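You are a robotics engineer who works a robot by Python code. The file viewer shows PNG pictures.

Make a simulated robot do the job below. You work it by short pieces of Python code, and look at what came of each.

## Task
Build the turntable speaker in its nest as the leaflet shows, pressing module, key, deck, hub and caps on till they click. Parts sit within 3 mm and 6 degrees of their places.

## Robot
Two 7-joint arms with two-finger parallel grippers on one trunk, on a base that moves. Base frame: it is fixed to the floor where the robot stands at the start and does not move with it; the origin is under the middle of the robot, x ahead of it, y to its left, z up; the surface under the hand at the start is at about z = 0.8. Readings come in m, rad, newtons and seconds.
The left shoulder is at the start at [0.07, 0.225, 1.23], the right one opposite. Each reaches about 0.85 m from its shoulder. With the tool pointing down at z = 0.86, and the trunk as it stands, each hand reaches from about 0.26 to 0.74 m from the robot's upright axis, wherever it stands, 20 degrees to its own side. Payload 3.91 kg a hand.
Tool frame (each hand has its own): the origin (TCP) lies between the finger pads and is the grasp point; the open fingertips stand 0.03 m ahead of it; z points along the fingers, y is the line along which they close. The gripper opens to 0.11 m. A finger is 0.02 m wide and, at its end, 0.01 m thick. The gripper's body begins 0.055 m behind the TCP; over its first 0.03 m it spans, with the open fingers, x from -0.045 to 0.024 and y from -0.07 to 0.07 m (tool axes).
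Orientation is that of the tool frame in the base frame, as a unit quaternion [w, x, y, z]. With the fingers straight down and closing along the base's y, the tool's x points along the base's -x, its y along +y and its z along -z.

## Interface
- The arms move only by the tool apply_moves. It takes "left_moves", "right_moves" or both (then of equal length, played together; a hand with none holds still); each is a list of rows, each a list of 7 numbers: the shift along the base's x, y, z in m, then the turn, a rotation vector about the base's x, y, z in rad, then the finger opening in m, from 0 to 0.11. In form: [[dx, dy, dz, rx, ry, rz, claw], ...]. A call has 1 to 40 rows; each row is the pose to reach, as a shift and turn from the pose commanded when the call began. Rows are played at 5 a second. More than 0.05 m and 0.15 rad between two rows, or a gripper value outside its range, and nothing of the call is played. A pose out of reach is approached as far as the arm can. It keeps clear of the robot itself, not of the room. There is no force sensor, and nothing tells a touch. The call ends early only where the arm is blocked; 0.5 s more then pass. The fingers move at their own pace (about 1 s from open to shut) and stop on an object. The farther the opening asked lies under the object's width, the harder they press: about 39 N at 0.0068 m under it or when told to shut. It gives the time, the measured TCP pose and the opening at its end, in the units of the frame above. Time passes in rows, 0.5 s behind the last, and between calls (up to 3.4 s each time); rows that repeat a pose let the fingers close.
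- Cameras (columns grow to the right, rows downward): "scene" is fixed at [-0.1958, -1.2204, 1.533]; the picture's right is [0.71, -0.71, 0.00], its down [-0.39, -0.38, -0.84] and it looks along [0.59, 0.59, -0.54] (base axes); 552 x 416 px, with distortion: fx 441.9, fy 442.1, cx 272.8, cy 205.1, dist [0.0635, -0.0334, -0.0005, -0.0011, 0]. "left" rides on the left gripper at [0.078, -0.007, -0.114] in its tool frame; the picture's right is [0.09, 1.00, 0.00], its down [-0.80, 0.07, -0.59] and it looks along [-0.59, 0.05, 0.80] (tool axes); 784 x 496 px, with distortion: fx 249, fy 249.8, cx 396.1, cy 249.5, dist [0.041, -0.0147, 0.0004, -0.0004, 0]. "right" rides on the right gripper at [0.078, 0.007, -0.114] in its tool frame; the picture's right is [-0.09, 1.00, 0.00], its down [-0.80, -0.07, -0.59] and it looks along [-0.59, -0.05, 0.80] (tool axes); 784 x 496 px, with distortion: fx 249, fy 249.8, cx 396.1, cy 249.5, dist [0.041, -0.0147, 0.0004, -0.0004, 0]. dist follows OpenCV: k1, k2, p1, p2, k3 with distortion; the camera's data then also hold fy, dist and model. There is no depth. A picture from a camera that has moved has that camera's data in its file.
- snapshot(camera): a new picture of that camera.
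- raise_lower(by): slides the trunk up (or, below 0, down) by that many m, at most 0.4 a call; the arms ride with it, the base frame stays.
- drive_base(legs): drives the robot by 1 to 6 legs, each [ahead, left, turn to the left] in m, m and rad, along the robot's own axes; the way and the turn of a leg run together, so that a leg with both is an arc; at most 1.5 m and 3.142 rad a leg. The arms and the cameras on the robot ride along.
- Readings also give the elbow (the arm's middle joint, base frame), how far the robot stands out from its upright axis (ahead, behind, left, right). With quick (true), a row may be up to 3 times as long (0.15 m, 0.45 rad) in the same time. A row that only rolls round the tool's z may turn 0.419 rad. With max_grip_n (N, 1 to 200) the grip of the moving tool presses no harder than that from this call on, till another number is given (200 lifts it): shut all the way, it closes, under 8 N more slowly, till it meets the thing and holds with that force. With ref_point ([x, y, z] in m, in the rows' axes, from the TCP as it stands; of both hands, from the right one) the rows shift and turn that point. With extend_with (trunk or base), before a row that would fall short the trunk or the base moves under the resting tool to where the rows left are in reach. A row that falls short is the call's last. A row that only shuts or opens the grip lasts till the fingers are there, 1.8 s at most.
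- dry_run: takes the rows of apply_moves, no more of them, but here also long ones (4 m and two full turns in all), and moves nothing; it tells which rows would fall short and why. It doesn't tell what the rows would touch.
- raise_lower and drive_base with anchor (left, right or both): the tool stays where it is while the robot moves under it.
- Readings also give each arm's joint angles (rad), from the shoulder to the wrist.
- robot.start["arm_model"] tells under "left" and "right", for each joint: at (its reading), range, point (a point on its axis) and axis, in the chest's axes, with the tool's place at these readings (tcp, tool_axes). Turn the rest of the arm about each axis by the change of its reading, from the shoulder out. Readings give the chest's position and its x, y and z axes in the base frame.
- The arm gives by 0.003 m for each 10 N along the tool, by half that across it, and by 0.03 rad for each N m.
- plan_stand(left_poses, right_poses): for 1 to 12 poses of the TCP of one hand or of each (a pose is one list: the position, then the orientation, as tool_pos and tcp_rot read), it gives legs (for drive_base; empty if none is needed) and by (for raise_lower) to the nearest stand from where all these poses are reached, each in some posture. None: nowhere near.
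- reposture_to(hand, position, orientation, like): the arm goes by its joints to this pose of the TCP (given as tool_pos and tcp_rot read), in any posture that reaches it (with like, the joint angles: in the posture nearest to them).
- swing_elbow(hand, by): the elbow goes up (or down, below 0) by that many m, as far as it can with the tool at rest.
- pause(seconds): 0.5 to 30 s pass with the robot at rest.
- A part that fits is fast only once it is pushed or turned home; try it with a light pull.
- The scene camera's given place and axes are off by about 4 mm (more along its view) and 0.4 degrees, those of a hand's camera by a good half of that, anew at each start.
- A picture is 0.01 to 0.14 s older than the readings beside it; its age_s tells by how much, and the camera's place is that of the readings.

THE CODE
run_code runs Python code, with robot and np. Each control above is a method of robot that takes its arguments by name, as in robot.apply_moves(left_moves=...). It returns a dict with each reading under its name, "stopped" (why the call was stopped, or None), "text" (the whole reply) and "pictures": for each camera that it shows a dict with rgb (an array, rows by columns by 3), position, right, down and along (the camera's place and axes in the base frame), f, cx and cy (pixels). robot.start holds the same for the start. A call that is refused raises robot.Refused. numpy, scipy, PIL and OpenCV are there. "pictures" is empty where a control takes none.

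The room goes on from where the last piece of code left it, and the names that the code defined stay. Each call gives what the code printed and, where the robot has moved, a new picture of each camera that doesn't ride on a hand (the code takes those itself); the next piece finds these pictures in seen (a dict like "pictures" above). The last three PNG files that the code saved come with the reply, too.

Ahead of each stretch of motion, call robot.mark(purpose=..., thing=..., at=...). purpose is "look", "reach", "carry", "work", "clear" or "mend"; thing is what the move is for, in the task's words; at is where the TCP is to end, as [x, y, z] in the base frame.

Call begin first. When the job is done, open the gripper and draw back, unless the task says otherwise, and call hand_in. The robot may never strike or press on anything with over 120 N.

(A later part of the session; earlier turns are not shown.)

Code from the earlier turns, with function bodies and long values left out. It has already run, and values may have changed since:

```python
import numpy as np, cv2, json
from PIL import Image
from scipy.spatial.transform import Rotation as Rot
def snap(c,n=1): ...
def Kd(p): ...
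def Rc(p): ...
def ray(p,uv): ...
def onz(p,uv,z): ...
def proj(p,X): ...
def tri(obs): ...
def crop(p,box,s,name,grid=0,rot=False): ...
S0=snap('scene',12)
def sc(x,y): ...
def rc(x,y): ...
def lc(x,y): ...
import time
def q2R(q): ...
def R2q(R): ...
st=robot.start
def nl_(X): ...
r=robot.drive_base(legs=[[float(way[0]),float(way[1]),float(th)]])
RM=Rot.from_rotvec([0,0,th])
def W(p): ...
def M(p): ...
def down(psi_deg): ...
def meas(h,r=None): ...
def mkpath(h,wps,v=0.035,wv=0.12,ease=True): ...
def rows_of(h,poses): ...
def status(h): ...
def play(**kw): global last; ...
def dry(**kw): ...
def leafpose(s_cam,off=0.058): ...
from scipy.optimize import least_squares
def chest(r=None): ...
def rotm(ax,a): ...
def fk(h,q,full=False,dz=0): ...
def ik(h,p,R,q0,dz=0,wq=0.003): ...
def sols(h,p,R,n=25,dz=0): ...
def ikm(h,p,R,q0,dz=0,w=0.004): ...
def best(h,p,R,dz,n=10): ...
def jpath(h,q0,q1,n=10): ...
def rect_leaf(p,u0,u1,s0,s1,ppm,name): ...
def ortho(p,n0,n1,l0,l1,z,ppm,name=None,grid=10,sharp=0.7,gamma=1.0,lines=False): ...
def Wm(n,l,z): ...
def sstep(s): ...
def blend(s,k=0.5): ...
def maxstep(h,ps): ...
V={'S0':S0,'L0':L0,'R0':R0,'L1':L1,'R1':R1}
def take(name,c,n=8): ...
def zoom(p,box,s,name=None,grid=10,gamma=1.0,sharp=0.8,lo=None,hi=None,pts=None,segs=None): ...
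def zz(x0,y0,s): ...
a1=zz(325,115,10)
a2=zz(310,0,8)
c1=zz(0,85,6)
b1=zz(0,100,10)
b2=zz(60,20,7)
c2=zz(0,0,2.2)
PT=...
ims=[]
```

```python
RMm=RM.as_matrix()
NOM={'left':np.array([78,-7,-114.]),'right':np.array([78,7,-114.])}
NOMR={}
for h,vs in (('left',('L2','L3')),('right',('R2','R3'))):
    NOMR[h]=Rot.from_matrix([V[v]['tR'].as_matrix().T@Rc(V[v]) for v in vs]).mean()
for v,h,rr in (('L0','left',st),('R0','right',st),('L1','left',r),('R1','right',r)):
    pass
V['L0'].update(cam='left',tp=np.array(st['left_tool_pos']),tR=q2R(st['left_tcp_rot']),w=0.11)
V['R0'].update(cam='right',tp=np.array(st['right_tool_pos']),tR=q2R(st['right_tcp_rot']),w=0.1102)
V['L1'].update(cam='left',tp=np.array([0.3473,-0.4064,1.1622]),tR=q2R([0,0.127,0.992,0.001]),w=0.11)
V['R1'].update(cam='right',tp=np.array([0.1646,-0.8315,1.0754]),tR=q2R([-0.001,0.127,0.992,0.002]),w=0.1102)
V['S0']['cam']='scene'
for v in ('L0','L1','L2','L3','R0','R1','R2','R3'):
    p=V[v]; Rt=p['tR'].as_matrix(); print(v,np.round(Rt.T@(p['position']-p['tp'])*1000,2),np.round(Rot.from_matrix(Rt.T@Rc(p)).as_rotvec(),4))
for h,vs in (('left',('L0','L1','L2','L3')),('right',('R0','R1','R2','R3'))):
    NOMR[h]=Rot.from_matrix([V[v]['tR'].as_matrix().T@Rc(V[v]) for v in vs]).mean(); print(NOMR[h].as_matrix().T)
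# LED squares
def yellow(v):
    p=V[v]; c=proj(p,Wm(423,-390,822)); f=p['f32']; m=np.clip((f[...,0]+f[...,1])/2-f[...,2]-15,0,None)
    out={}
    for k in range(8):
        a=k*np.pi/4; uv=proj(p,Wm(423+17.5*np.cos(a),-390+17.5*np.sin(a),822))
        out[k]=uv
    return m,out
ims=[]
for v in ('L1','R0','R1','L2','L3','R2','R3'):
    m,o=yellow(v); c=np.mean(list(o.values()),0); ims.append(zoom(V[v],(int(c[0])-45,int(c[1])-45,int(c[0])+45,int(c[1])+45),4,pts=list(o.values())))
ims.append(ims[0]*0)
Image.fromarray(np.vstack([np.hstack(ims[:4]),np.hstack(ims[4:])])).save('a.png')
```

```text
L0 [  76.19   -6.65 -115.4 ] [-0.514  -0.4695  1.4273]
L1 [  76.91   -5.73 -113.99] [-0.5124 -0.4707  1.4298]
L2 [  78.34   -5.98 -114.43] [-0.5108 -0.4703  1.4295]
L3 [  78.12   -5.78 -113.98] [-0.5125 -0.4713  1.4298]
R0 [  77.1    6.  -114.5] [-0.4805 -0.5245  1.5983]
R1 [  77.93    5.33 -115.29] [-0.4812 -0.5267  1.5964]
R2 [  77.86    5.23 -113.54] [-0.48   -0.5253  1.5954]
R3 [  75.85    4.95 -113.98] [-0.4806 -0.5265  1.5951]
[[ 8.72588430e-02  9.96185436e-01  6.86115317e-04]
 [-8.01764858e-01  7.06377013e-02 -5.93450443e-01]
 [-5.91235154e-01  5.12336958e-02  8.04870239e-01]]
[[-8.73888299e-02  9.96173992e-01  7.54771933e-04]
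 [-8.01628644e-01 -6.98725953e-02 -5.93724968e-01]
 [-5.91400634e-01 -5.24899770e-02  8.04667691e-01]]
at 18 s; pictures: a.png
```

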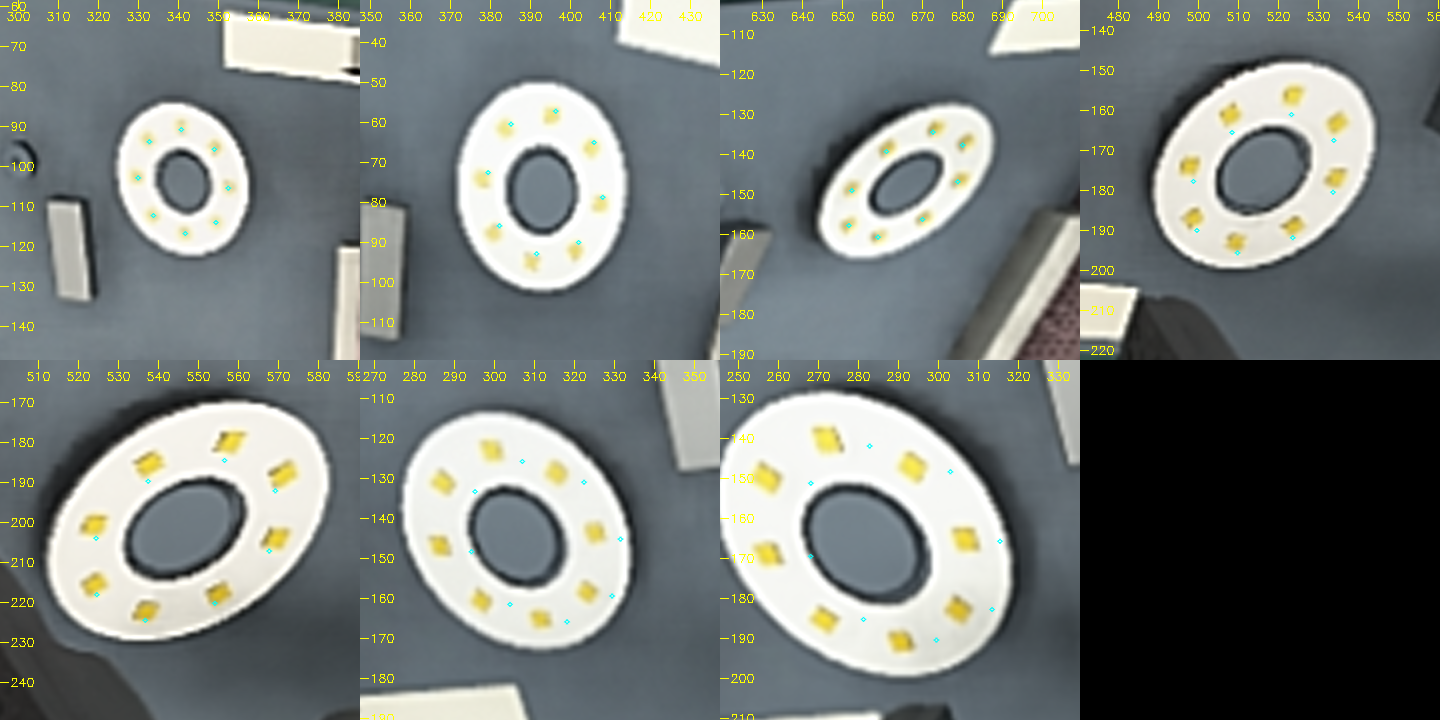

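```python
from scipy import ndimage as ndi
for v in ('L1','R0','R1','L2','L3','R2','R3'):
    m,o=yellow(v); U=np.array(list(o.values())); c=U.mean(0)
    x0,y0=int(c[0])-55,int(c[1])-50; sub=m[y0:y0+100,x0:x0+110]
    sub=np.clip(sub-0.3*sub.max(),0,None); lab,nn=ndi.label(sub>0)
    sums=ndi.sum(sub,lab,range(1,nn+1)); idx=np.argsort(-sums)[:8]+1
    cs=np.array(ndi.center_of_mass(sub,lab,idx))[:,::-1]+[x0,y0]
    U2=U-c+cs.mean(0)
    for k in range(8):
        j=np.argmin(np.linalg.norm(cs-U2[k],axis=1)); PT.setdefault('led%d'%k,{})[v]=tuple(cs[j])
def corner(v,uv,win=4):
    g=V[v]['f32'].mean(2).astype(np.float32); c=np.array([[uv]],np.float32)
    cv2.cornerSubPix(g,c,(win,win),(-1,-1),(3,50,0.001)); return tuple(map(float,c[0,0]))
h2=lambda x,y:((x+0.5)/2-0.5,(y+0.5)/2-0.5)
rc3=zz(240,0,3); sc7=zz(130,160,7); lc4=zz(0,0,4)
PT['lab_nl']={'L1':corner('L1',h2(970,156)),'R0':corner('R0',rc3(1019,179)),'S0':sc7(208,425)}
PT['lab_fl']={'L1':corner('L1',h2(965,181)),'R0':corner('R0',rc3(997,228)),'L2':corner('L2',(299,188)),'S0':sc7(248,418),'L0':corner('L0',lc4(898,25))}
PT['lab_nr']={'L1':corner('L1',h2(704,124)),'R0':corner('R0',rc3(527,65)),'R1':corner('R1',h2(1386,202)),'S0':sc7(390,702)}
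PT['lab_fr']={'L1':corner('L1',h2(704,152)),'R0':corner('R0',rc3(517,121)),'R1':corner('R1',h2(1376,231)),'L2':corner('L2',(485.5,204.3)),'S0':sc7(428,689)}
PT['mat_nl']={'L1':h2(1201,171),'R0':rc3(1411,258),'L0':lc4(1443,190),'L3':h2(146,442),'S0':sc7(65,236)}
PT['mat_nr']={'L1':h2(449,82),'L3':h2(1361,531),'R1':h2(1102,220),'S0':sc7(577,1030)}
PT['plathole']={'S0':sc7(1037,504),'R0':rc3(367,659),'L0':lc4(266,502),'L1':h2(671,433),'R1':h2(1196,523)}
PT['deckhole']={'S0':sc7(758,329),'R0':rc3(669,643),'L0':lc4(697,551),'L1':h2(833,413),'R1':h2(1412,479)}
PT['deckmid']={'S0':sc7(899,311),'R0':rc3(602,723),'L0':lc4(653,663),'L1':h2(805,460)}
PT['ring'].update({'L2':c2(881,190),'R0':rc3(690,448),'L1':h2(825,307),'L0':lc4(590,252)})
PT['postLtop'].update({'L2':c2(799,322)})
SIG={k:(0.15 if k.startswith('led') else 0.7 if k.startswith(('mat','blk','port','lab','jack','usb')) else 0.4) for k in PT}
PADS={'left':dict(nm=(302.4,192.0),fm=(306.6,221.8),np_=(485.8,206.7),fp=(476.6,234.2),e=[(1,-1,(250,264.5)),(-1,-1,(276.3,273)),(1,1,(538.3,289.5)),(-1,1,(503.2,287.8))]),
      'right':dict(nm=(302.0,206.6),fm=(311.3,232.0),np_=(482.0,191.8),fp=(478.8,220.2),e=[(1,-1,(249.6,286.5)),(-1,-1,(284.8,285.8)),(1,1,(535.4,268.3)),(-1,1,(506.2,270.8))])}
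def pcam(p,c):
    c=np.atleast_2d(c); x=c[:,0]/c[:,2]; y=c[:,1]/c[:,2]; k1,k2,p1,p2,k3=p['dist']; r2=x*x+y*y; g=1+k1*r2+k2*r2**2
    return np.stack([p['f']*(x*g+2*p1*x*y+p2*(r2+2*x*x))+p['cx'],p['fy']*(y*g+p1*(r2+2*y*y)+2*p2*x*y)+p['cy']],1)
def rv2m(v):
    a=np.linalg.norm(v); return np.eye(3) if a<1e-12 else rotm(v/a,a)
NOMRm={h:NOMR[h].as_matrix() for h in NOMR}
NOM={'left':np.array([77.6,-6.2,-114.3]),'right':np.array([77.6,6.2,-114.3])}
def prior_tool(p):
    h=p['cam']; R1_=RMm.T@p['tR'].as_matrix(); R2_=RMm.T@Rc(p)@NOMRm[h].T
    R=Rot.from_matrix([R1_,R2_]).mean().as_matrix()
    t1=M(p['tp'])*1000; t2=M(p['position'])*1000-R2_@NOM[h]
    return (t1+t2)/2,R
VN=['S0','L0','R0','L1','R1','L2','R2','L3','R3']
PR={v:(prior_tool(V[v]) if v!='S0' else (M(S0['position'])*1000,RMm.T@Rc(S0))) for v in VN}
keys=list(PT)
def unpack(x):
    he={'left':(NOM['left']+x[0:3],rv2m(x[3:6]/1000)@NOMRm['left']),'right':(NOM['right']+x[6:9],rv2m(x[9:12]/1000)@NOMRm['right'])}
    poses={}
    for i,v in enumerate(VN):
        d=x[15+6*i:21+6*i]; t=PR[v][0]+d[:3]; R=rv2m(d[3:]/1000)@PR[v][1]
        if v!='S0': e=he[V[v]['cam']]; t,R=t+R@e[0],R@e[1]
        poses[v]=(t,R)
    return he,poses,x[15+6*len(VN):].reshape(-1,3)
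def resid(x,show=False):
    he,poses,X=unpack(x); out=[x[0:3]/2.5,x[3:6]/4,x[6:9]/2.5,x[9:12]/4,[(x[12]-9.5)/1,(x[13]-55)/0.2,(x[14]-30)/0.5]]
    for i,v in enumerate(VN):
        d=x[15+6*i:21+6*i]; out+=[d[:3]/(5 if v=='S0' else 0.6),d[3:]/(7 if v=='S0' else 1.2)]
    for j,k in enumerate(keys):
        for v,uv in PT[k].items():
            t,R=poses[v]; e=(pcam(V[v],(X[j]-t)@R)[0]-uv); out.append(e/SIG[k])
            if show and np.abs(e).max()>2*SIG[k]: print(k,v,np.round(e,2))
    for h in he:
        t,R=he[h]; a,b,c=x[12:15]; pp=V['L2' if h=='left' else 'R2']
        for k,X3 in (('nm',(a,-b,c)),('fm',(-a,-b,c)),('np_',(a,b,c)),('fp',(-a,b,c))):
            e=pcam(pp,(np.array(X3)-t)@R)[0]-PADS[h][k]; out.append(e/0.4)
            if show: print(h,k,np.round(e,2))
        for sx,sy,uv in PADS[h]['e']:
            zs=np.linspace(-45,10,40); U=pcam(pp,(np.c_[np.full(40,sx*a),np.full(40,sy*b),zs]-t)@R)
            i=min(np.argmin(np.linalg.norm(U-uv,axis=1)),38); d=U[i+1]-U[i]; d/=np.linalg.norm(d); e=d[0]*(uv[1]-U[i,1])-d[1]*(uv[0]-U[i,0]); out.append([e/0.5])
            if show: print(h,sx,sy,round(e,2))
    return np.concatenate(out)
X0=np.array([M(tri([(V[v],uv) for v,uv in PT[k].items()])[0])*1000 for k in keys])
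x0=np.r_[np.zeros(12),9.5,55,30,np.zeros(6*len(VN)),X0.ravel()]
t0=time.time(); sol=least_squares(resid,x0,loss='soft_l1',f_scale=2,max_nfev=25); print(time.time()-t0,sol.cost)
resid(sol.x,True); cov=np.linalg.inv(sol.jac.T@sol.jac); sd=np.sqrt(np.diag(cov))
print(np.round(sol.x[:15],2),np.round(sd[:15],2))
for i,v in enumerate(VN): print(v,np.round(sol.x[15+6*i:21+6*i],2))
HE,POSE,X=unpack(sol.x)
for k,xx in zip(keys,X): print(k,np.round(xx,1))
```

```text
61.12360382080078 66.76132348200491
pegR R2 [0.29 1.  ]
ring R0 [0.17 1.17]
ring L1 [-0.38  0.88]
mat_nr L1 [-1.58 -0.2 ]
left nm [0.13 0.3 ]
left fm [ 0.21 -0.7 ]
left np_ [-0.23  0.23]
left fp [ 0.07 -0.54]
left 1 -1 0.58
left -1 -1 -0.57
left 1 1 0.09
left -1 1 0.33
right nm [0.36 0.08]
right fm [0.23 1.11]
right np_ [ 0.39 -0.  ]
right fp [-0.    0.03]
right 1 -1 0.57
right -1 -1 0.09
right 1 1 0.23
right -1 1 0.07
[-2.52  0.61  4.76 -1.34  0.11  1.36 -2.28  2.84  2.39 -1.59  2.06  1.21
  9.75 55.33 29.77] [0.43 0.23 0.71 1.09 1.65 1.25 0.43 0.23 0.72 1.13 1.79 1.2  0.1  0.21
 0.51]
S0 [ 1.85  3.99 -0.32  1.27  4.64 -6.83]
L0 [ 0.26  0.06 -0.04  0.1  -0.36  0.72]
R0 [-1.14 -0.4  -0.08 -0.58  0.68 -0.79]
L1 [-0.14  0.5   0.46  0.23  0.24 -0.06]
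R1 [ 0.24 -0.04 -0.2  -0.6  -0.22 -0.07]
L2 [-0.24 -0.1   0.66  0.34  0.01 -0.53]
R2 [ 0.53  0.39 -1.05 -0.11 -0.37  0.66]
L3 [-0.24 -0.21  0.32  0.14  0.01 -0.08]
R3 [ 0.48 -0.24 -0.22 -0.25  0.25 -0.09]
pegL [ 443.4 -241.5  841. ]
postLtop [ 443.2 -241.3  835.7]
pegR [ 442.7 -303.7  841.2]
radN_far [ 460.8 -239.5  833.3]
radN_near [ 454.8 -239.3  833.1]
radF_near [ 498.7 -239.7  833.5]
wtL_far [ 467.  -253.1  820.1]
wtL_near [ 452.5 -253.1  820.4]
wtN_l [ 451.1 -260.8  820.6]
wtN_r [ 451.  -284.2  819.6]
wtF_r [ 468.4 -284.3  820.3]
batF_l [ 507.6 -257.   825.9]
batF_r [ 507.8 -288.6  825.1]
batL_n [ 506.5 -247.5  826.7]
ring [ 487.  -269.   824.9]
nestR_fr [ 499.3 -326.2  822.7]
nestR_nr [ 439.5 -325.9  822.9]
blkL [ 421.7 -242.5  835.8]
portL [ 426.  -254.5  828.2]
jack [ 417.1 -264.4  832.5]
usb [ 416.7 -277.3  831.6]
bar_far [462.7 -27.8 821.7]
bar_near [408.6 -27.4 821.7]
led0 [ 442.  -388.1  821.1]
led1 [ 436.7 -375.3  821.1]
led2 [ 424.  -370.   821.1]
led3 [ 411.3 -375.2  821.1]
led4 [ 406.  -387.9  821.1]
led5 [ 411.2 -400.7  821.1]
led6 [ 423.9 -406.   821. ]
led7 [ 436.6 -400.8  821.1]
lab_nl [ 371.1 -172.5  811. ]
lab_fl [ 387.  -172.8  810.4]
lab_nr [ 369.8 -372.   810.5]
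lab_fr [ 386.2 -372.3  810.2]
mat_nl [366.4   6.6 808.7]
mat_nr [ 365.  -551.8  808.9]
plathole [ 620.8 -407.6  825.6]
deckhole [ 582.9 -247.5  827.7]
deckmid [ 637.5 -269.6  830.7]
at 18 s; pictures: none, as the robot has not moved
```

```python
def pj(v,X):
    t,R=POSE[v]; X=np.array(X,float); return pcam(V[v],(X.reshape(-1,3)-t)@R).reshape(X.shape[:-1]+(2,))
def rayM(v,uv):
    K,d=Kd(V[v]); n=cv2.undistortPointsIter(np.array(uv,float).reshape(-1,1,2),K,d,None,None,(3,50,1e-10)).reshape(-1,2)
    w=np.c_[n,np.ones(len(n))]@POSE[v][1].T; return w/np.linalg.norm(w,axis=1,keepdims=True)
def onp(v,uv,val,ax=2):
    w=rayM(v,uv); o=POSE[v][0]; return np.round((o+w*((val-o[ax])/w[:,ax])[:,None]).squeeze(),2)
def triM(o,pr=True):
    A_=np.zeros((3,3));b=np.zeros(3)
    for v,uv in o.items():
        w=rayM(v,uv)[0]; Mx=np.eye(3)-np.outer(w,w); A_+=Mx; b+=Mx@POSE[v][0]
    X=np.linalg.solve(A_,b)
    if pr: print(np.round(X,1),{v:np.round(pj(v,X)-uv,1).tolist() for v,uv in o.items()})
    return X
def plane(v,ax,val,r0,r1,ppm,name=None,grid=5,gamma=0.8,hi=255,lo=0,sharp=0.8,segs=None):
    """rectified view on a plane. ax=2: r0=n range (up), r1=l range (right=-l); ax=0 (n=val): r0=z, r1=l; ax=1 (l=val): r0=z, r1=n (right=+n)"""
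    H=int((r0[1]-r0[0])*ppm);Wd=int((r1[1]-r1[0])*ppm)
    aa=r0[1]-(np.arange(H)+0.5)/ppm; bb=(r1[1]-(np.arange(Wd)+0.5)/ppm) if ax!=1 else (r1[0]+(np.arange(Wd)+0.5)/ppm)
    Bg,Ag=np.meshgrid(bb,aa); C=np.full_like(Ag,val)
    X={2:(Ag,Bg,C),0:(C,Bg,Ag),1:(Bg,C,Ag)}[ax]
    uv=pj(v,np.stack(X,-1)).astype(np.float32); src=V[v]['f32']
    if sharp: src=src+sharp*(src-cv2.GaussianBlur(src,(0,0),1.0))
    im=cv2.remap(src,uv[...,0],uv[...,1],cv2.INTER_CUBIC)
    im=(np.clip((im-lo)/(hi-lo),0,1)**gamma*255).astype(np.uint8).copy()
    fx=lambda b:((r1[1]-b) if ax!=1 else (b-r1[0]))*ppm-0.5; fy=lambda a:(r0[1]-a)*ppm-0.5
    for b in range(int(np.ceil(r1[0]/grid))*grid,int(r1[1])+1,grid):
        x=int(round(fx(b))); cv2.line(im,(x,0),(x,8),(255,255,0),1); cv2.putText(im,str(b),(x-16,20),0,0.4,(255,255,0),1)
        for a in range(int(np.ceil(r0[0]/grid))*grid,int(r0[1])+1,grid): cv2.circle(im,(x,int(round(fy(a)))),1,(255,255,0),-1)
    for a in range(int(np.ceil(r0[0]/grid))*grid,int(r0[1])+1,grid):
        y=int(round(fy(a))); cv2.line(im,(0,y),(8,y),(255,255,0),1); cv2.putText(im,str(a),(10,y+4),0,0.4,(255,255,0),1)
    if segs is not None:
        for sg in segs:
            a=np.array([(fx(q[1]),fy(q[0])) for q in sg]); cv2.polylines(im,[np.int32(a*16)],False,(0,255,255),1,cv2.LINE_AA,4)
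    if name: Image.fromarray(im).save(name)
    return im
def save(name,*rows):
    rows=[np.hstack([np.pad(i,((0,max(j.shape[0] for j in r_)-i.shape[0]),(0,4),(0,0))) for i in r_]) for r_ in rows]
    wmax=max(r_.shape[1] for r_ in rows)
    Image.fromarray(np.vstack([np.pad(r_,((0,4),(0,wmax-r_.shape[1]),(0,0))) for r_ in rows])).save(name)
save('a.png',[plane(v,2,846,(405,535),(-325,-220),8,grid=10) for v in ('L3','R2')])
save('b.png',[plane('L3',2,828.2,(408,440),(-315,-230),18,hi=170)],[plane('L3',2,835.8,(408,440),(-315,-230),18,hi=170)])
save('c.png',[plane('R3',2,828.2,(410,440),(-275,-230),18,hi=200),plane('R2',2,828.2,(410,440),(-275,-230),18,hi=200)],[plane('R3',2,835.8,(410,440),(-275,-230),18,hi=200),plane('R2',2,835.8,(410,440),(-275,-230),18,hi=200)])
```

```text
at 18 s; pictures: a.png, b.png, c.png
```

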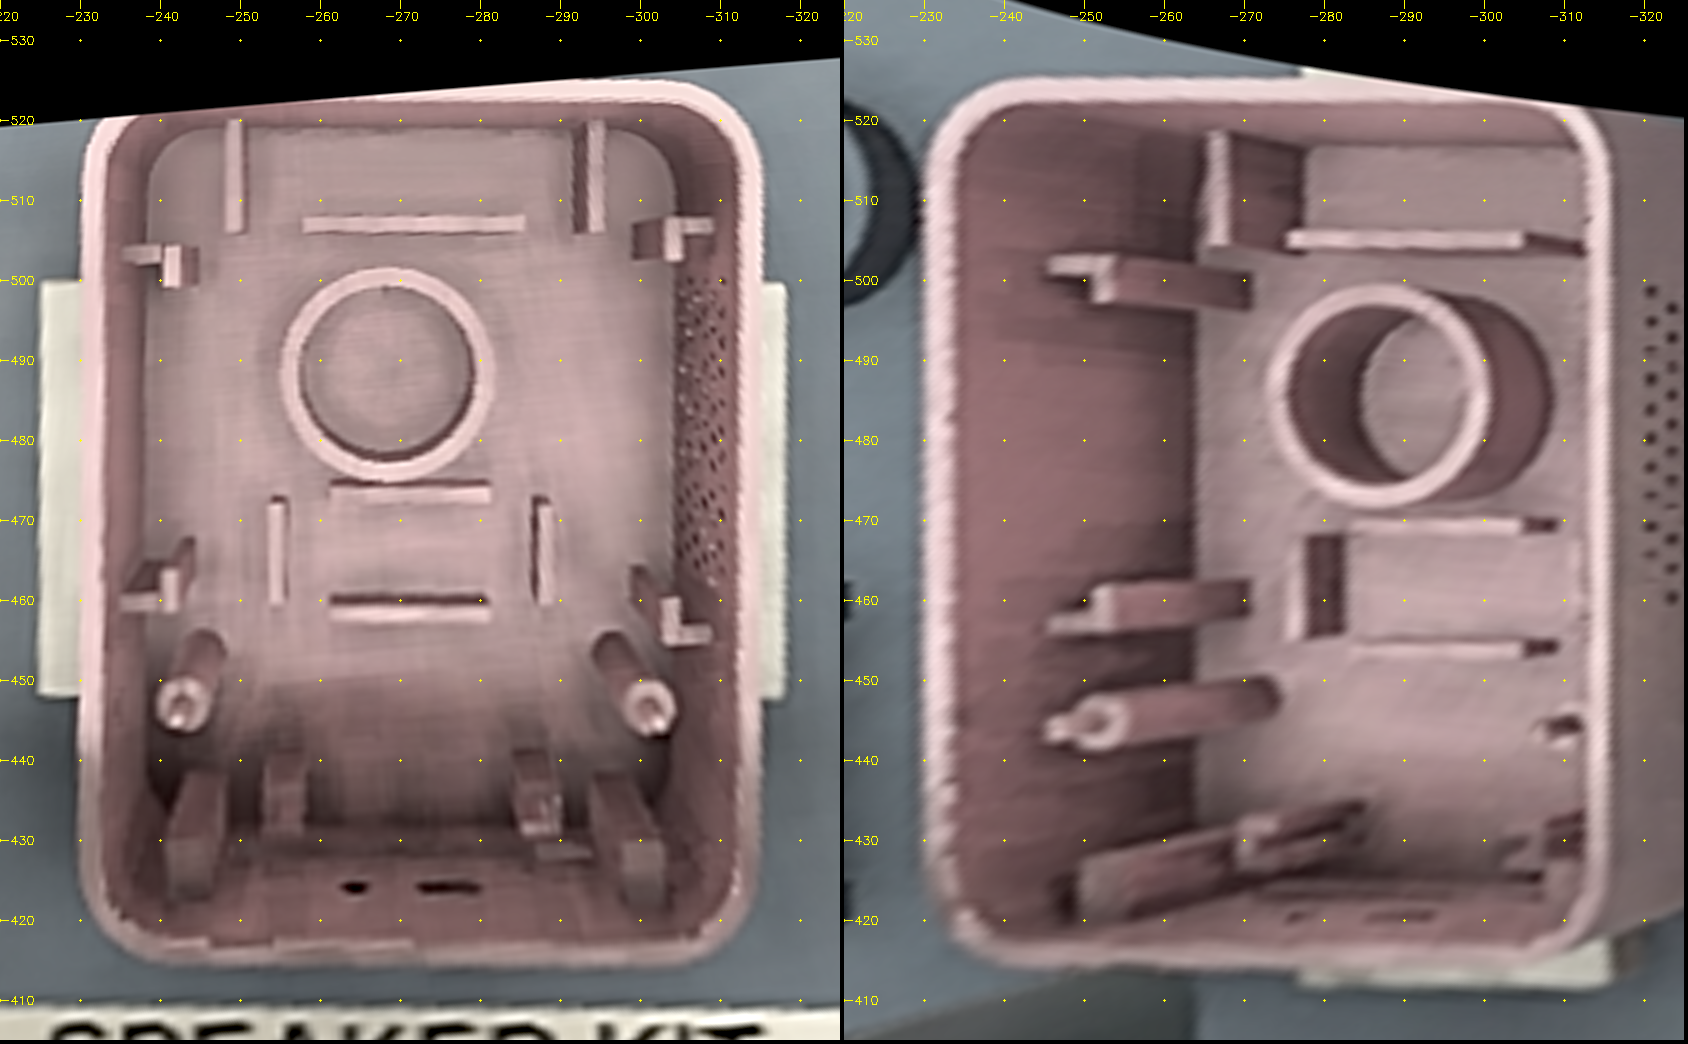

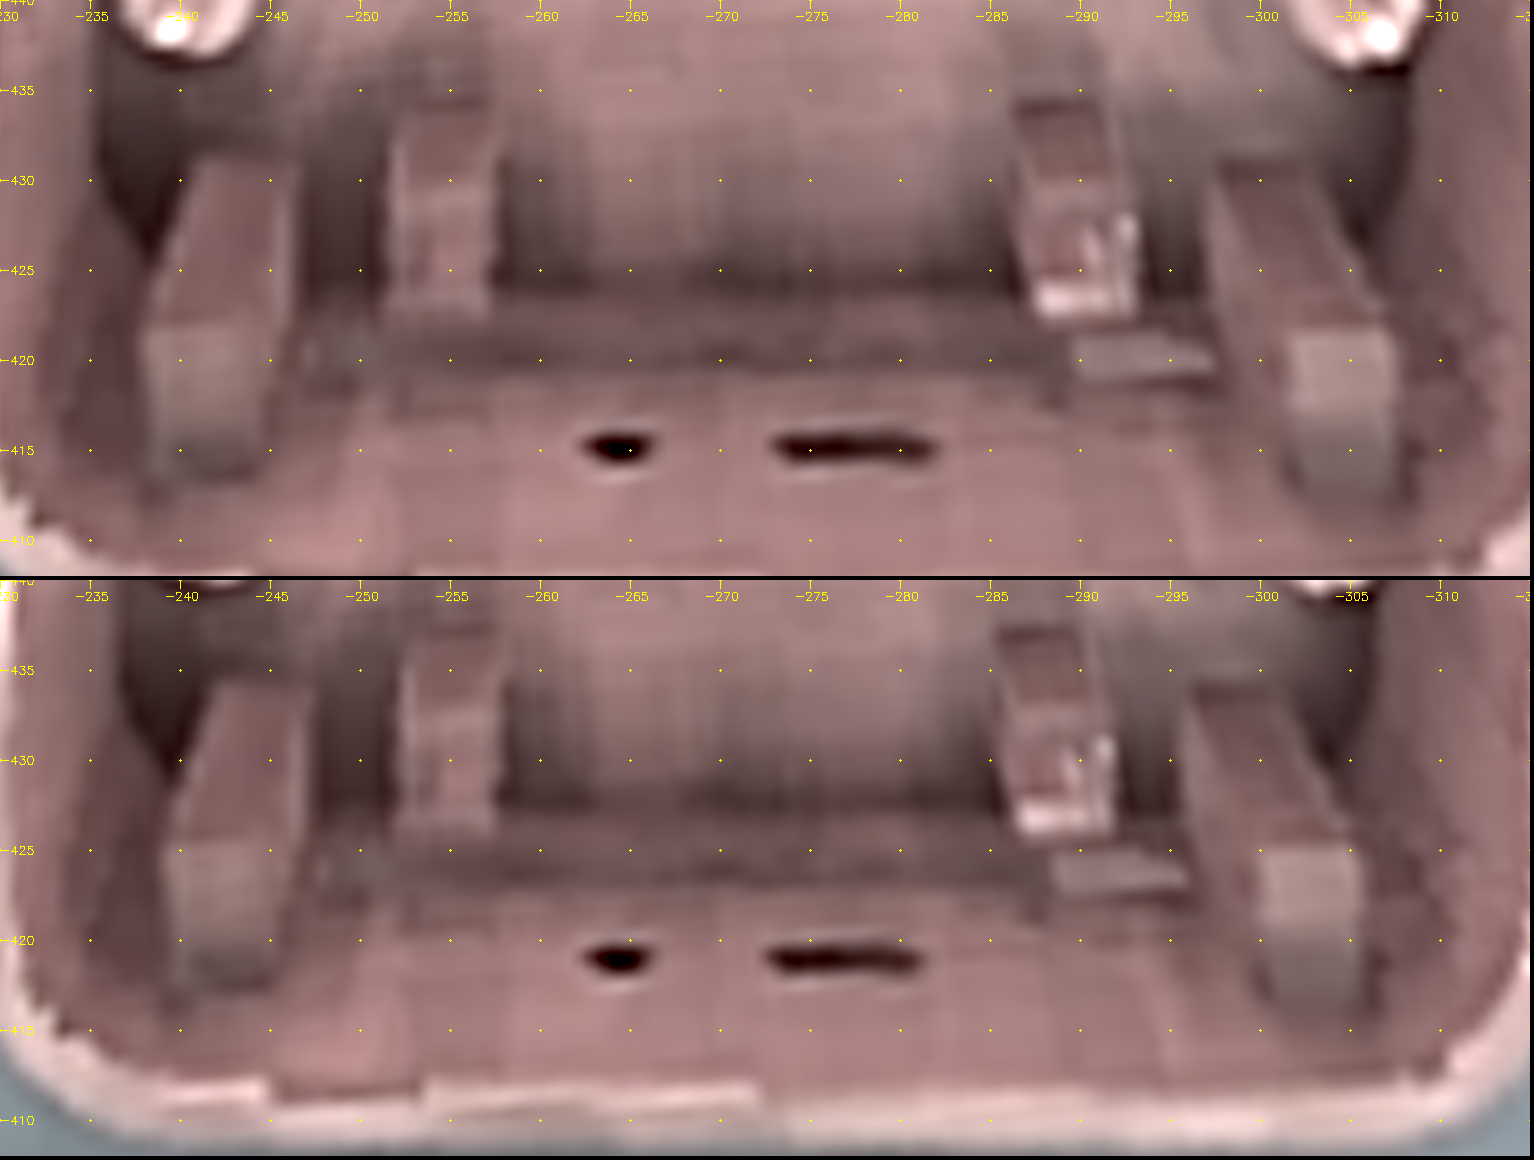

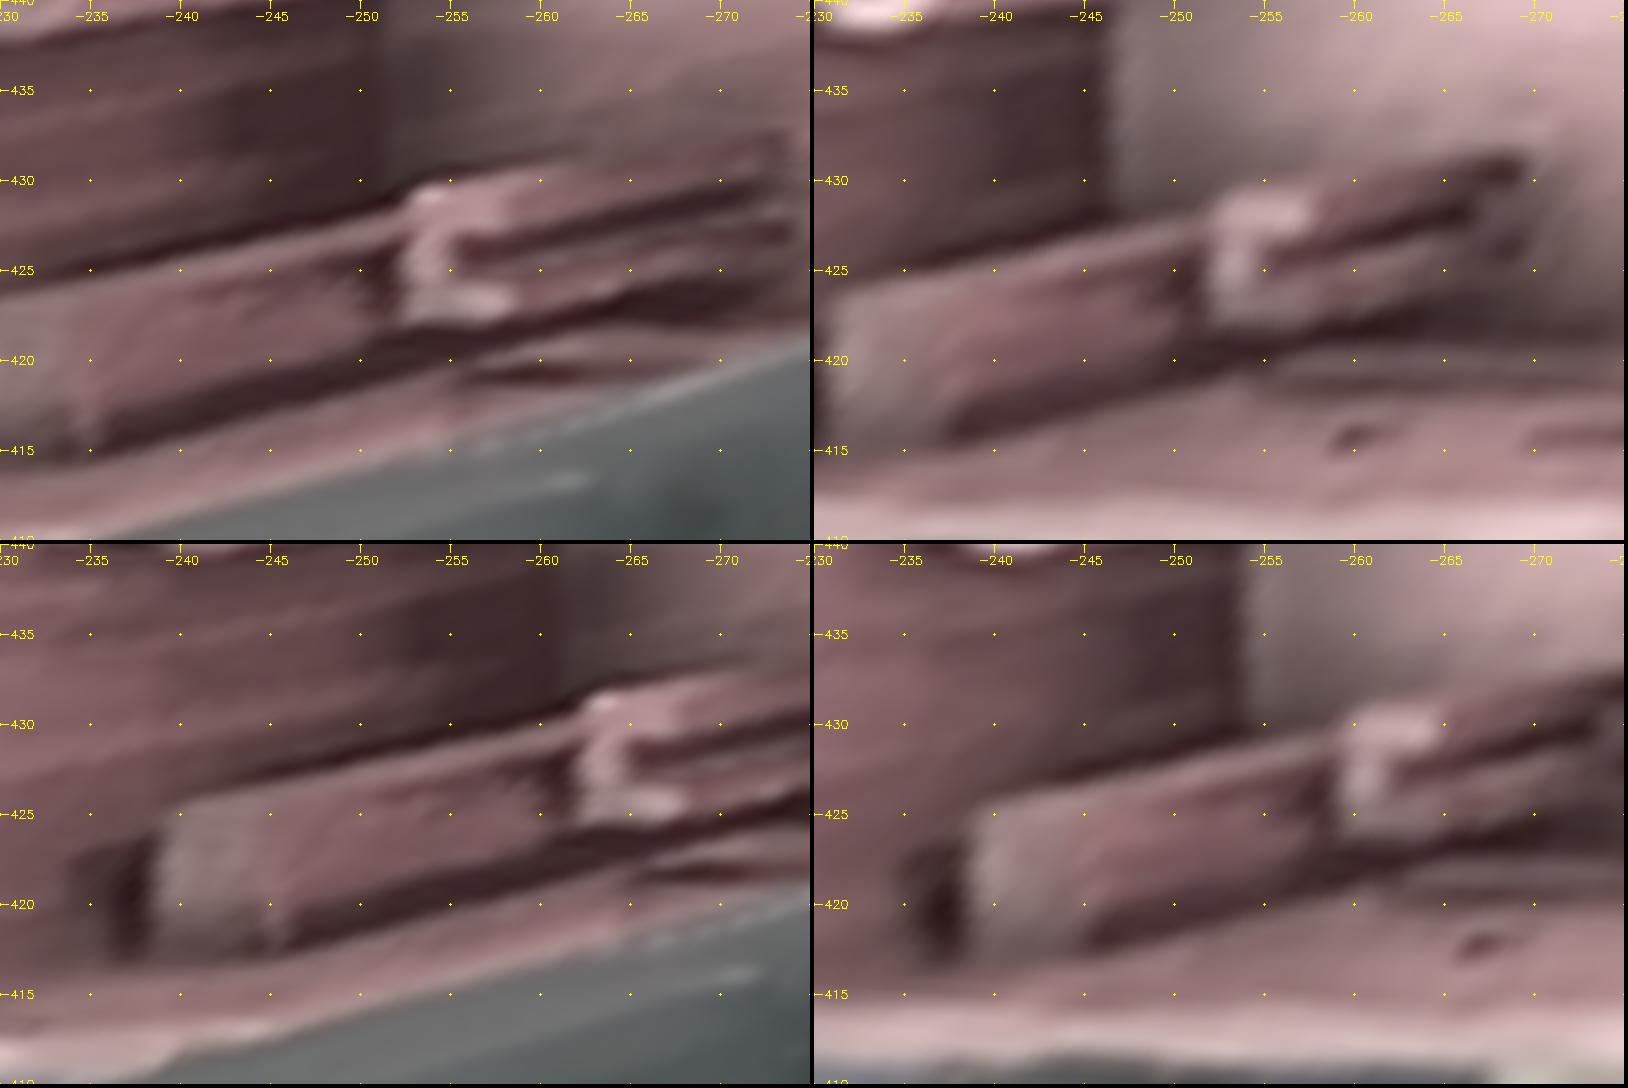

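```python
class G:
    def __init__(s): s.seg=[];s.name=[];s.sol=[];s.o=np.zeros(2);s.c=1;s.s=0;s.single=[]
    def frame(s,n,l,deg): s.o=np.array([n,l]);s.c=np.cos(np.radians(deg));s.s=np.sin(np.radians(deg))
    def T(s,a,b,z): return (s.o[0]+s.c*a-s.s*b,s.o[1]+s.s*a+s.c*b,z)
    def line(s,nm,p,q,single=False): s.seg.append((s.T(*p),s.T(*q)));s.name.append(nm);s.single.append(single)
    def arc(s,nm,a,b,z,r,a0=0,a1=360,n=20):
        for i in range(n):
            t=np.radians(a0+(a1-a0)*(i+0.5)/n);c,sn=np.cos(t),np.sin(t);d=0.5
            s.line(nm,(a+r*c+d*sn,b+r*sn-d*c,z),(a+r*c-d*sn,b+r*sn+d*c,z),True)
    def rect(s,nm,a0,a1,b0,b1,z,sides='abcd'):
        if 'a' in sides: s.line(nm+'.a0',(a0,b0,z),(a0,b1,z))
        if 'b' in sides: s.line(nm+'.a1',(a1,b0,z),(a1,b1,z))
        if 'c' in sides: s.line(nm+'.b0',(a0,b0,z),(a1,b0,z))
        if 'd' in sides: s.line(nm+'.b1',(a0,b1,z),(a1,b1,z))
    def box(s,nm,a0,a1,b0,b1,z,zb=None,sides='abcd',bot=''):
        a0,a1=sorted((a0,a1));b0,b1=sorted((b0,b1))
        s.rect(nm,a0,a1,b0,b1,z,sides)
        if zb is not None:
            s.rect(nm+'_bot',a0,a1,b0,b1,zb,bot)
            for a in (a0,a1):
                for b in (b0,b1): s.line(nm+'_v',(a,b,zb),(a,b,z))
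        s.sol.append((nm,[s.T(a,b,z) for a,b in ((a0,b0),(a1,b0),(a1,b1),(a0,b1))],None))
    def circ(s,a,b,r,z): return [s.T(a+r*np.cos(t),b+r*np.sin(t),z) for t in np.arange(24)*np.pi/12]
    def cyl(s,nm,a,b,r,z,ri=None,n=16,edge=True):
        if edge: s.arc(nm,a,b,z,r,n=n)
        if ri and edge: s.arc(nm+'_i',a,b,z,ri,n=n)
        s.sol.append((nm,s.circ(a,b,r,z),s.circ(a,b,ri,z) if ri else None))
    def rr(s,nm,A,B,r,z,edge=True):
        pl=[]
        for k,(sa,sb) in enumerate(((1,1),(-1,1),(-1,-1),(1,-1))):
            if edge: s.arc(nm+'.c',sa*(A-r),sb*(B-r),z,r,90*k,90*k+90,5)
            pl+=[s.T(sa*(A-r)+r*np.cos(t),sb*(B-r)+r*np.sin(t),z) for t in np.radians(np.linspace(90*k,90*k+90,7))]
        if edge:
            for sg in (1,-1): s.line(nm+'.a%+d'%sg,(sg*A,-B+r,z),(sg*A,B-r,z)); s.line(nm+'.b%+d'%sg,(-A+r,sg*B,z),(A-r,sg*B,z))
        return pl
def g_housing(g,P):
    g.frame(P['hn'],P['hl'],P['ha']); zf=P['zf']; t=P['t']/2; Ai=P['Ai']; Bi=P['Bi']
    o=g.rr('rim_o',Ai+P['tw'],Bi+P['tw'],P['ri']+P['tw'],P['zr']); i=g.rr('rim_i',Ai,Bi,P['ri'],P['zr']); g.sol.append(('wall',o,i))
    g.rr('floor',Ai,Bi,P['ri'],zf)
    g.cyl('mring',P['ma'],P['mb'],P['mro'],P['mz'],P['mri'],n=32); g.arc('mring_f',P['ma'],P['mb'],zf,P['mri'],n=20)
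    for sg in (1,-1):
        g.box('wtend',P['wa']-P['wel'],P['wa']+P['wel'],sg*P['wb']-t,sg*P['wb']+t,P['wz'],zf,bot='cd')
        g.box('wtside',P['wa']+sg*P['wd']-t,P['wa']+sg*P['wd']+t,-P['wsl'],P['wsl'],P['wz'])
        g.box('batside',P['ba']-t,Ai,sg*P['bb']-t,sg*P['bb']+t,P['bz'],zf,sides='acd',bot='cd')
        g.cyl('post',P['pa'],sg*P['pb'],P['pr'],P['pz'],n=10); g.cyl('peg',P['pa'],sg*P['pb'],1.3,841,edge=False)
        g.box('blk',-Ai,P['ka'],sg*P['kb0'],sg*P['kb1'],P['pz'],zf,sides='bcd')
        g.box('portf',P['qa']-P['qd']-t,P['qa']-P['qd']+t,sg*P['qb0'],sg*P['qb1'],P['qz'])
        g.box('portb',P['qa']+P['qd']-t,P['qa']+P['qd']+t,sg*P['qb0'],sg*P['qb1'],P['qz'])
        g.box('porte',P['qa']-P['qd']+t,P['qa']+P['qd']-t,sg*(P['qb1']-2*t),sg*P['qb1'],P['qz'],sides='cd')
        for nm,side in (('r',1),('s',-1)):
            a0=P[nm+'a']+sg*P[nm+'h']; b=P[nm+'b']
            g.box(nm+'rib',a0+sg*2*t,a0-sg*P['gl'],b-t,b+t,P[nm+'z'],zf)
            g.box(nm+'end',a0,a0+sg*2*t,b+side*t,side*Bi,P[nm+'z'],sides='ab')
        g.box('nest',P['na']-P['nh'],P['na']+P['nh'],sg*(Bi+P['tw']+0.3),sg*P['nb%d'%(sg>0)],P['nz'],sides='ab'+('d' if sg>0 else 'c'))
    g.box('batf',P['ba']-t,P['ba']+t,-P['bfl'],P['bfl'],P['bz'])
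def g_mat(g,P):
    g.frame(P['mtn'],P['mtl'],P['mta']); g.rect('mat',-P['mtA'],P['mtA'],-P['mtB'],P['mtB'],P['zm'])
    g.rect('label',P['lba']-P['lbA'],P['lba']+P['lbA'],P['lbb']-P['lbB'],P['lbb']+P['lbB'],P['lbz'])
def g_slab(nm):
    def f(g,P):
        g.frame(P[nm+'_n'],P[nm+'_l'],P[nm+'_y']); g.box(nm,-P[nm+'_A']/2,P[nm+'_A']/2,-P[nm+'_B']/2,P[nm+'_B']/2,P[nm+'_z'],P['zm'],bot='abcd')
    return f
PAR=dict(hn=469.9,hl=-272.65,ha=-0.1,zf=813.5,t=2.0,Ai=52.6,Bi=39.8,tw=2.8,ri=10.3,zr=846,ma=17.1,mb=3.65,mro=15.05,mri=12.4,mz=824.9,
 wa=-10.2,wel=7.2,wb=19.55,wz=820.2,wd=8.7,wsl=11.7,ba=37.8,bb=25.1,bz=826,bfl=15.8,pa=-26.9,pb=31.25,pr=3.5,pz=835.7,ka=-44.5,kb0=27.3,kb1=33.3,
 qa=-44.1,qd=2.6,qb0=14.7,qb1=20.3,qz=828.2,ra=9.85,rh=23,rb=33.15,rz=833.3,sa=9.55,sh=26.8,sb=-34.7,sz=833.3,gl=4,na=-0.5,nh=30,nb0=53.3,nb1=53.3,nz=822.8,
 mtn=530.7,mtl=-272.6,mta=-0.14,mtA=165,mtB=279.3,zm=809.8,lba=-152,lbA=8,lbb=0,lbB=100,lbz=810.3)
def build(funcs,P):
    g=G()
    for f in funcs: f(g,P)
    g.seg=np.array(g.seg); return g
HF0=np.array([350.,-570.]); HFS=4
def heightfield(g):
    H=np.zeros((360*HFS,600*HFS),np.float32)
    for nm,o,i in sorted(g.sol,key=lambda s:s[1][0][2]):
        tp=lambda pl:np.int32(((np.array(pl)[:,:2]-HF0)*HFS)[:,::-1]*16)
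        cv2.fillPoly(H,[tp(o)]+([tp(i)] if i else []),float(o[0][2]),8,4)
    return cv2.erode(H,np.ones((3,3),np.uint8))
def toolpose(v):
    t,R=POSE[v]; e=HE[V[v]['cam']]; Rt=R@e[1].T; return t-Rt@e[0],Rt
def hand_boxes(w):
    bx=[]
    for sg in (1,-1):
        bx+=[(-11,11,sg*(w/2-0.5),sg*(w/2+11),-60,31),(-11,11,sg*(w/2),sg*(w/2+18),-60,10),(-15,15,sg*(w/2),sg*(w/2+22),-70,-40)]
    return bx+[(-46,25,-72,72,-130,-54)]
def handmask(v,extra=()):
    p=V[v]; m=np.zeros(p['rgb'].shape[:2],np.uint8); hands=[]
    if p['cam']!='scene': hands.append((*toolpose(v),p['w']*1000,extra))
    for o in p.get('others',[]): hands.append((*o,[(40,110,-30,30,-140,-85)]))
    for t,R,w,ex in hands:
        for x0,x1,y0,y1,z0,z1 in hand_boxes(w)+list(ex):
            X=np.stack(np.meshgrid(np.linspace(x0,x1,4),np.linspace(y0,y1,4),np.linspace(z0,z1,6)),-1).reshape(-1,3)@R.T+t
            c=(X-POSE[v][0])@POSE[v][1]; ok=(c[:,2]>5)&(np.hypot(c[:,0],c[:,1])<2.1*c[:,2])
            if ok.sum()>2: cv2.fillConvexPoly(m,cv2.convexHull(np.int32(pcam(p,c[ok]))),1)
    if p['cam']!='scene':
        xs=np.arange(784); lim=(268+(xs-250)*0.05) if p['cam']=='left' else (268-(xs-540)*0.05)
        m[(np.arange(496)[:,None]>lim[None,:])]=1
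    return cv2.dilate(m,np.ones((3,3),np.uint8))
def samples(v,g,H,step=3.0,mask=True):
    U=pj(v,g.seg); Lp=np.linalg.norm(U[:,1]-U[:,0],axis=1); idx=[];ts=[]
    cc=(g.seg.mean(1)-POSE[v][0])@POSE[v][1]
    for i,l in enumerate(Lp):
        if cc[i,2]<10: continue
        if g.single[i]: idx.append(i);ts.append(0.5)
        elif l>2.5:
            l=min(l,900); n=min(40,max(1,int((l-3)/step)+1)); tt=[0.5] if n==1 else np.linspace(min(0.4,2/l),1-min(0.4,2/l),n); idx+=[i]*n; ts+=list(tt)
    idx=np.array(idx);ts=np.array(ts); X=g.seg[idx,0]*(1-ts[:,None])+g.seg[idx,1]*ts[:,None]
    c=(X-POSE[v][0])@POSE[v][1]; uv=pj(v,X); h,w=V[v]['rgb'].shape[:2]
    ok=(uv[:,0]>4)&(uv[:,0]<w-5)&(uv[:,1]>4)&(uv[:,1]<h-5)&(np.hypot(c[:,0],c[:,1])<1.95*c[:,2])
    if mask:
        m=handmask(v,V[v].get('held',())); ok[ok]&=m[np.int32(uv[ok,1]),np.int32(uv[ok,0])]==0
    if H is not None:
        d=POSE[v][0]-X; d=d/d[:,2:3]; s=np.arange(0.4,60,0.3)
        Q=X[:,None]+d[:,None]*s[None,:,None]; ii=np.clip(np.int32((Q[...,0]-HF0[0])*HFS+0.5),0,H.shape[0]-1); jj=np.clip(np.int32((Q[...,1]-HF0[1])*HFS+0.5),0,H.shape[1]-1)
        ok&=~(H[ii,jj]>Q[...,2]).any(1)
    idx,ts,X,uv=idx[ok],ts[ok],X[ok],uv[ok]
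    D=g.seg[idx,1]-g.seg[idx,0]; D/=np.linalg.norm(D,axis=1,keepdims=True)
    tg=pj(v,X+0.1*D)-uv; tg/=np.linalg.norm(tg,axis=1,keepdims=True)+1e-12
    return idx,ts,uv,np.c_[-tg[:,1],tg[:,0]]
def findedge(v,uv,nr,rng_=1.3,thr=3.0):
    img=V[v]['f32']; s=np.arange(-rng_-0.75,rng_+0.76,0.25); tg=np.c_[nr[:,1],-nr[:,0]]; prof=0
    for k in (-0.8,0,0.8):
        Q=(uv[:,None]+nr[:,None]*s[None,:,None]+k*tg[:,None]); 
        prof=prof+np.stack([ndi.map_coordinates(V[v].setdefault('spl',[ndi.spline_filter(img[...,c]) for c in range(3)])[c] if 'spl' not in V[v] else V[v]['spl'][c],[Q[...,1],Q[...,0]],order=3,prefilter=False) for c in range(3)],-1)/3
    gr=np.linalg.norm(prof[:,4:]-prof[:,:-4],axis=2)/np.sqrt(3); ss=s[2:-2]
    pk=(gr[:,1:-1]>=gr[:,:-2])&(gr[:,1:-1]>=gr[:,2:]); sc_=np.where(pk,gr[:,1:-1]*np.exp(-0.5*(ss[1:-1]/rng_)**2),0)
    j=sc_.argmax(1)+1; r_=np.arange(len(j)); a,b,c=gr[r_,j-1],gr[r_,j],gr[r_,j+1]
    off=ss[j]+0.25*np.clip(0.5*(a-c)/(a-2*b+c-1e-9),-0.5,0.5); ok=(sc_.max(1)>0)&(b>thr)
    return off,b,ok
def overlay(v,g,box,s,H=None,name=None,**kw):
    idx,ts,uv,nr=samples(v,g,heightfield(g) if H is None else H,step=1.5,mask=False); tg=np.c_[nr[:,1],-nr[:,0]]
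    return zoom(V[v],box,s,name,segs=[np.array([a-0.35*t,a+0.35*t]) for a,t in zip(uv,tg)],**kw)
V['L3']['others']=[(*toolpose('R3'),110)];V['R3']['others']=[(*toolpose('L3'),110)];V['L2']['others']=[(*toolpose('R2'),110)];V['R2']['others']=[(*toolpose('L2'),110)]
g=build([g_housing,g_mat],PAR); H=heightfield(g)
save('a.png',[overlay('L3',g,(310,0,515,225),6,H)]); save('b.png',[overlay('R3',g,(0,0,200,215),6,H)])
```

```text
at 18 s; pictures: a.png, b.png
```

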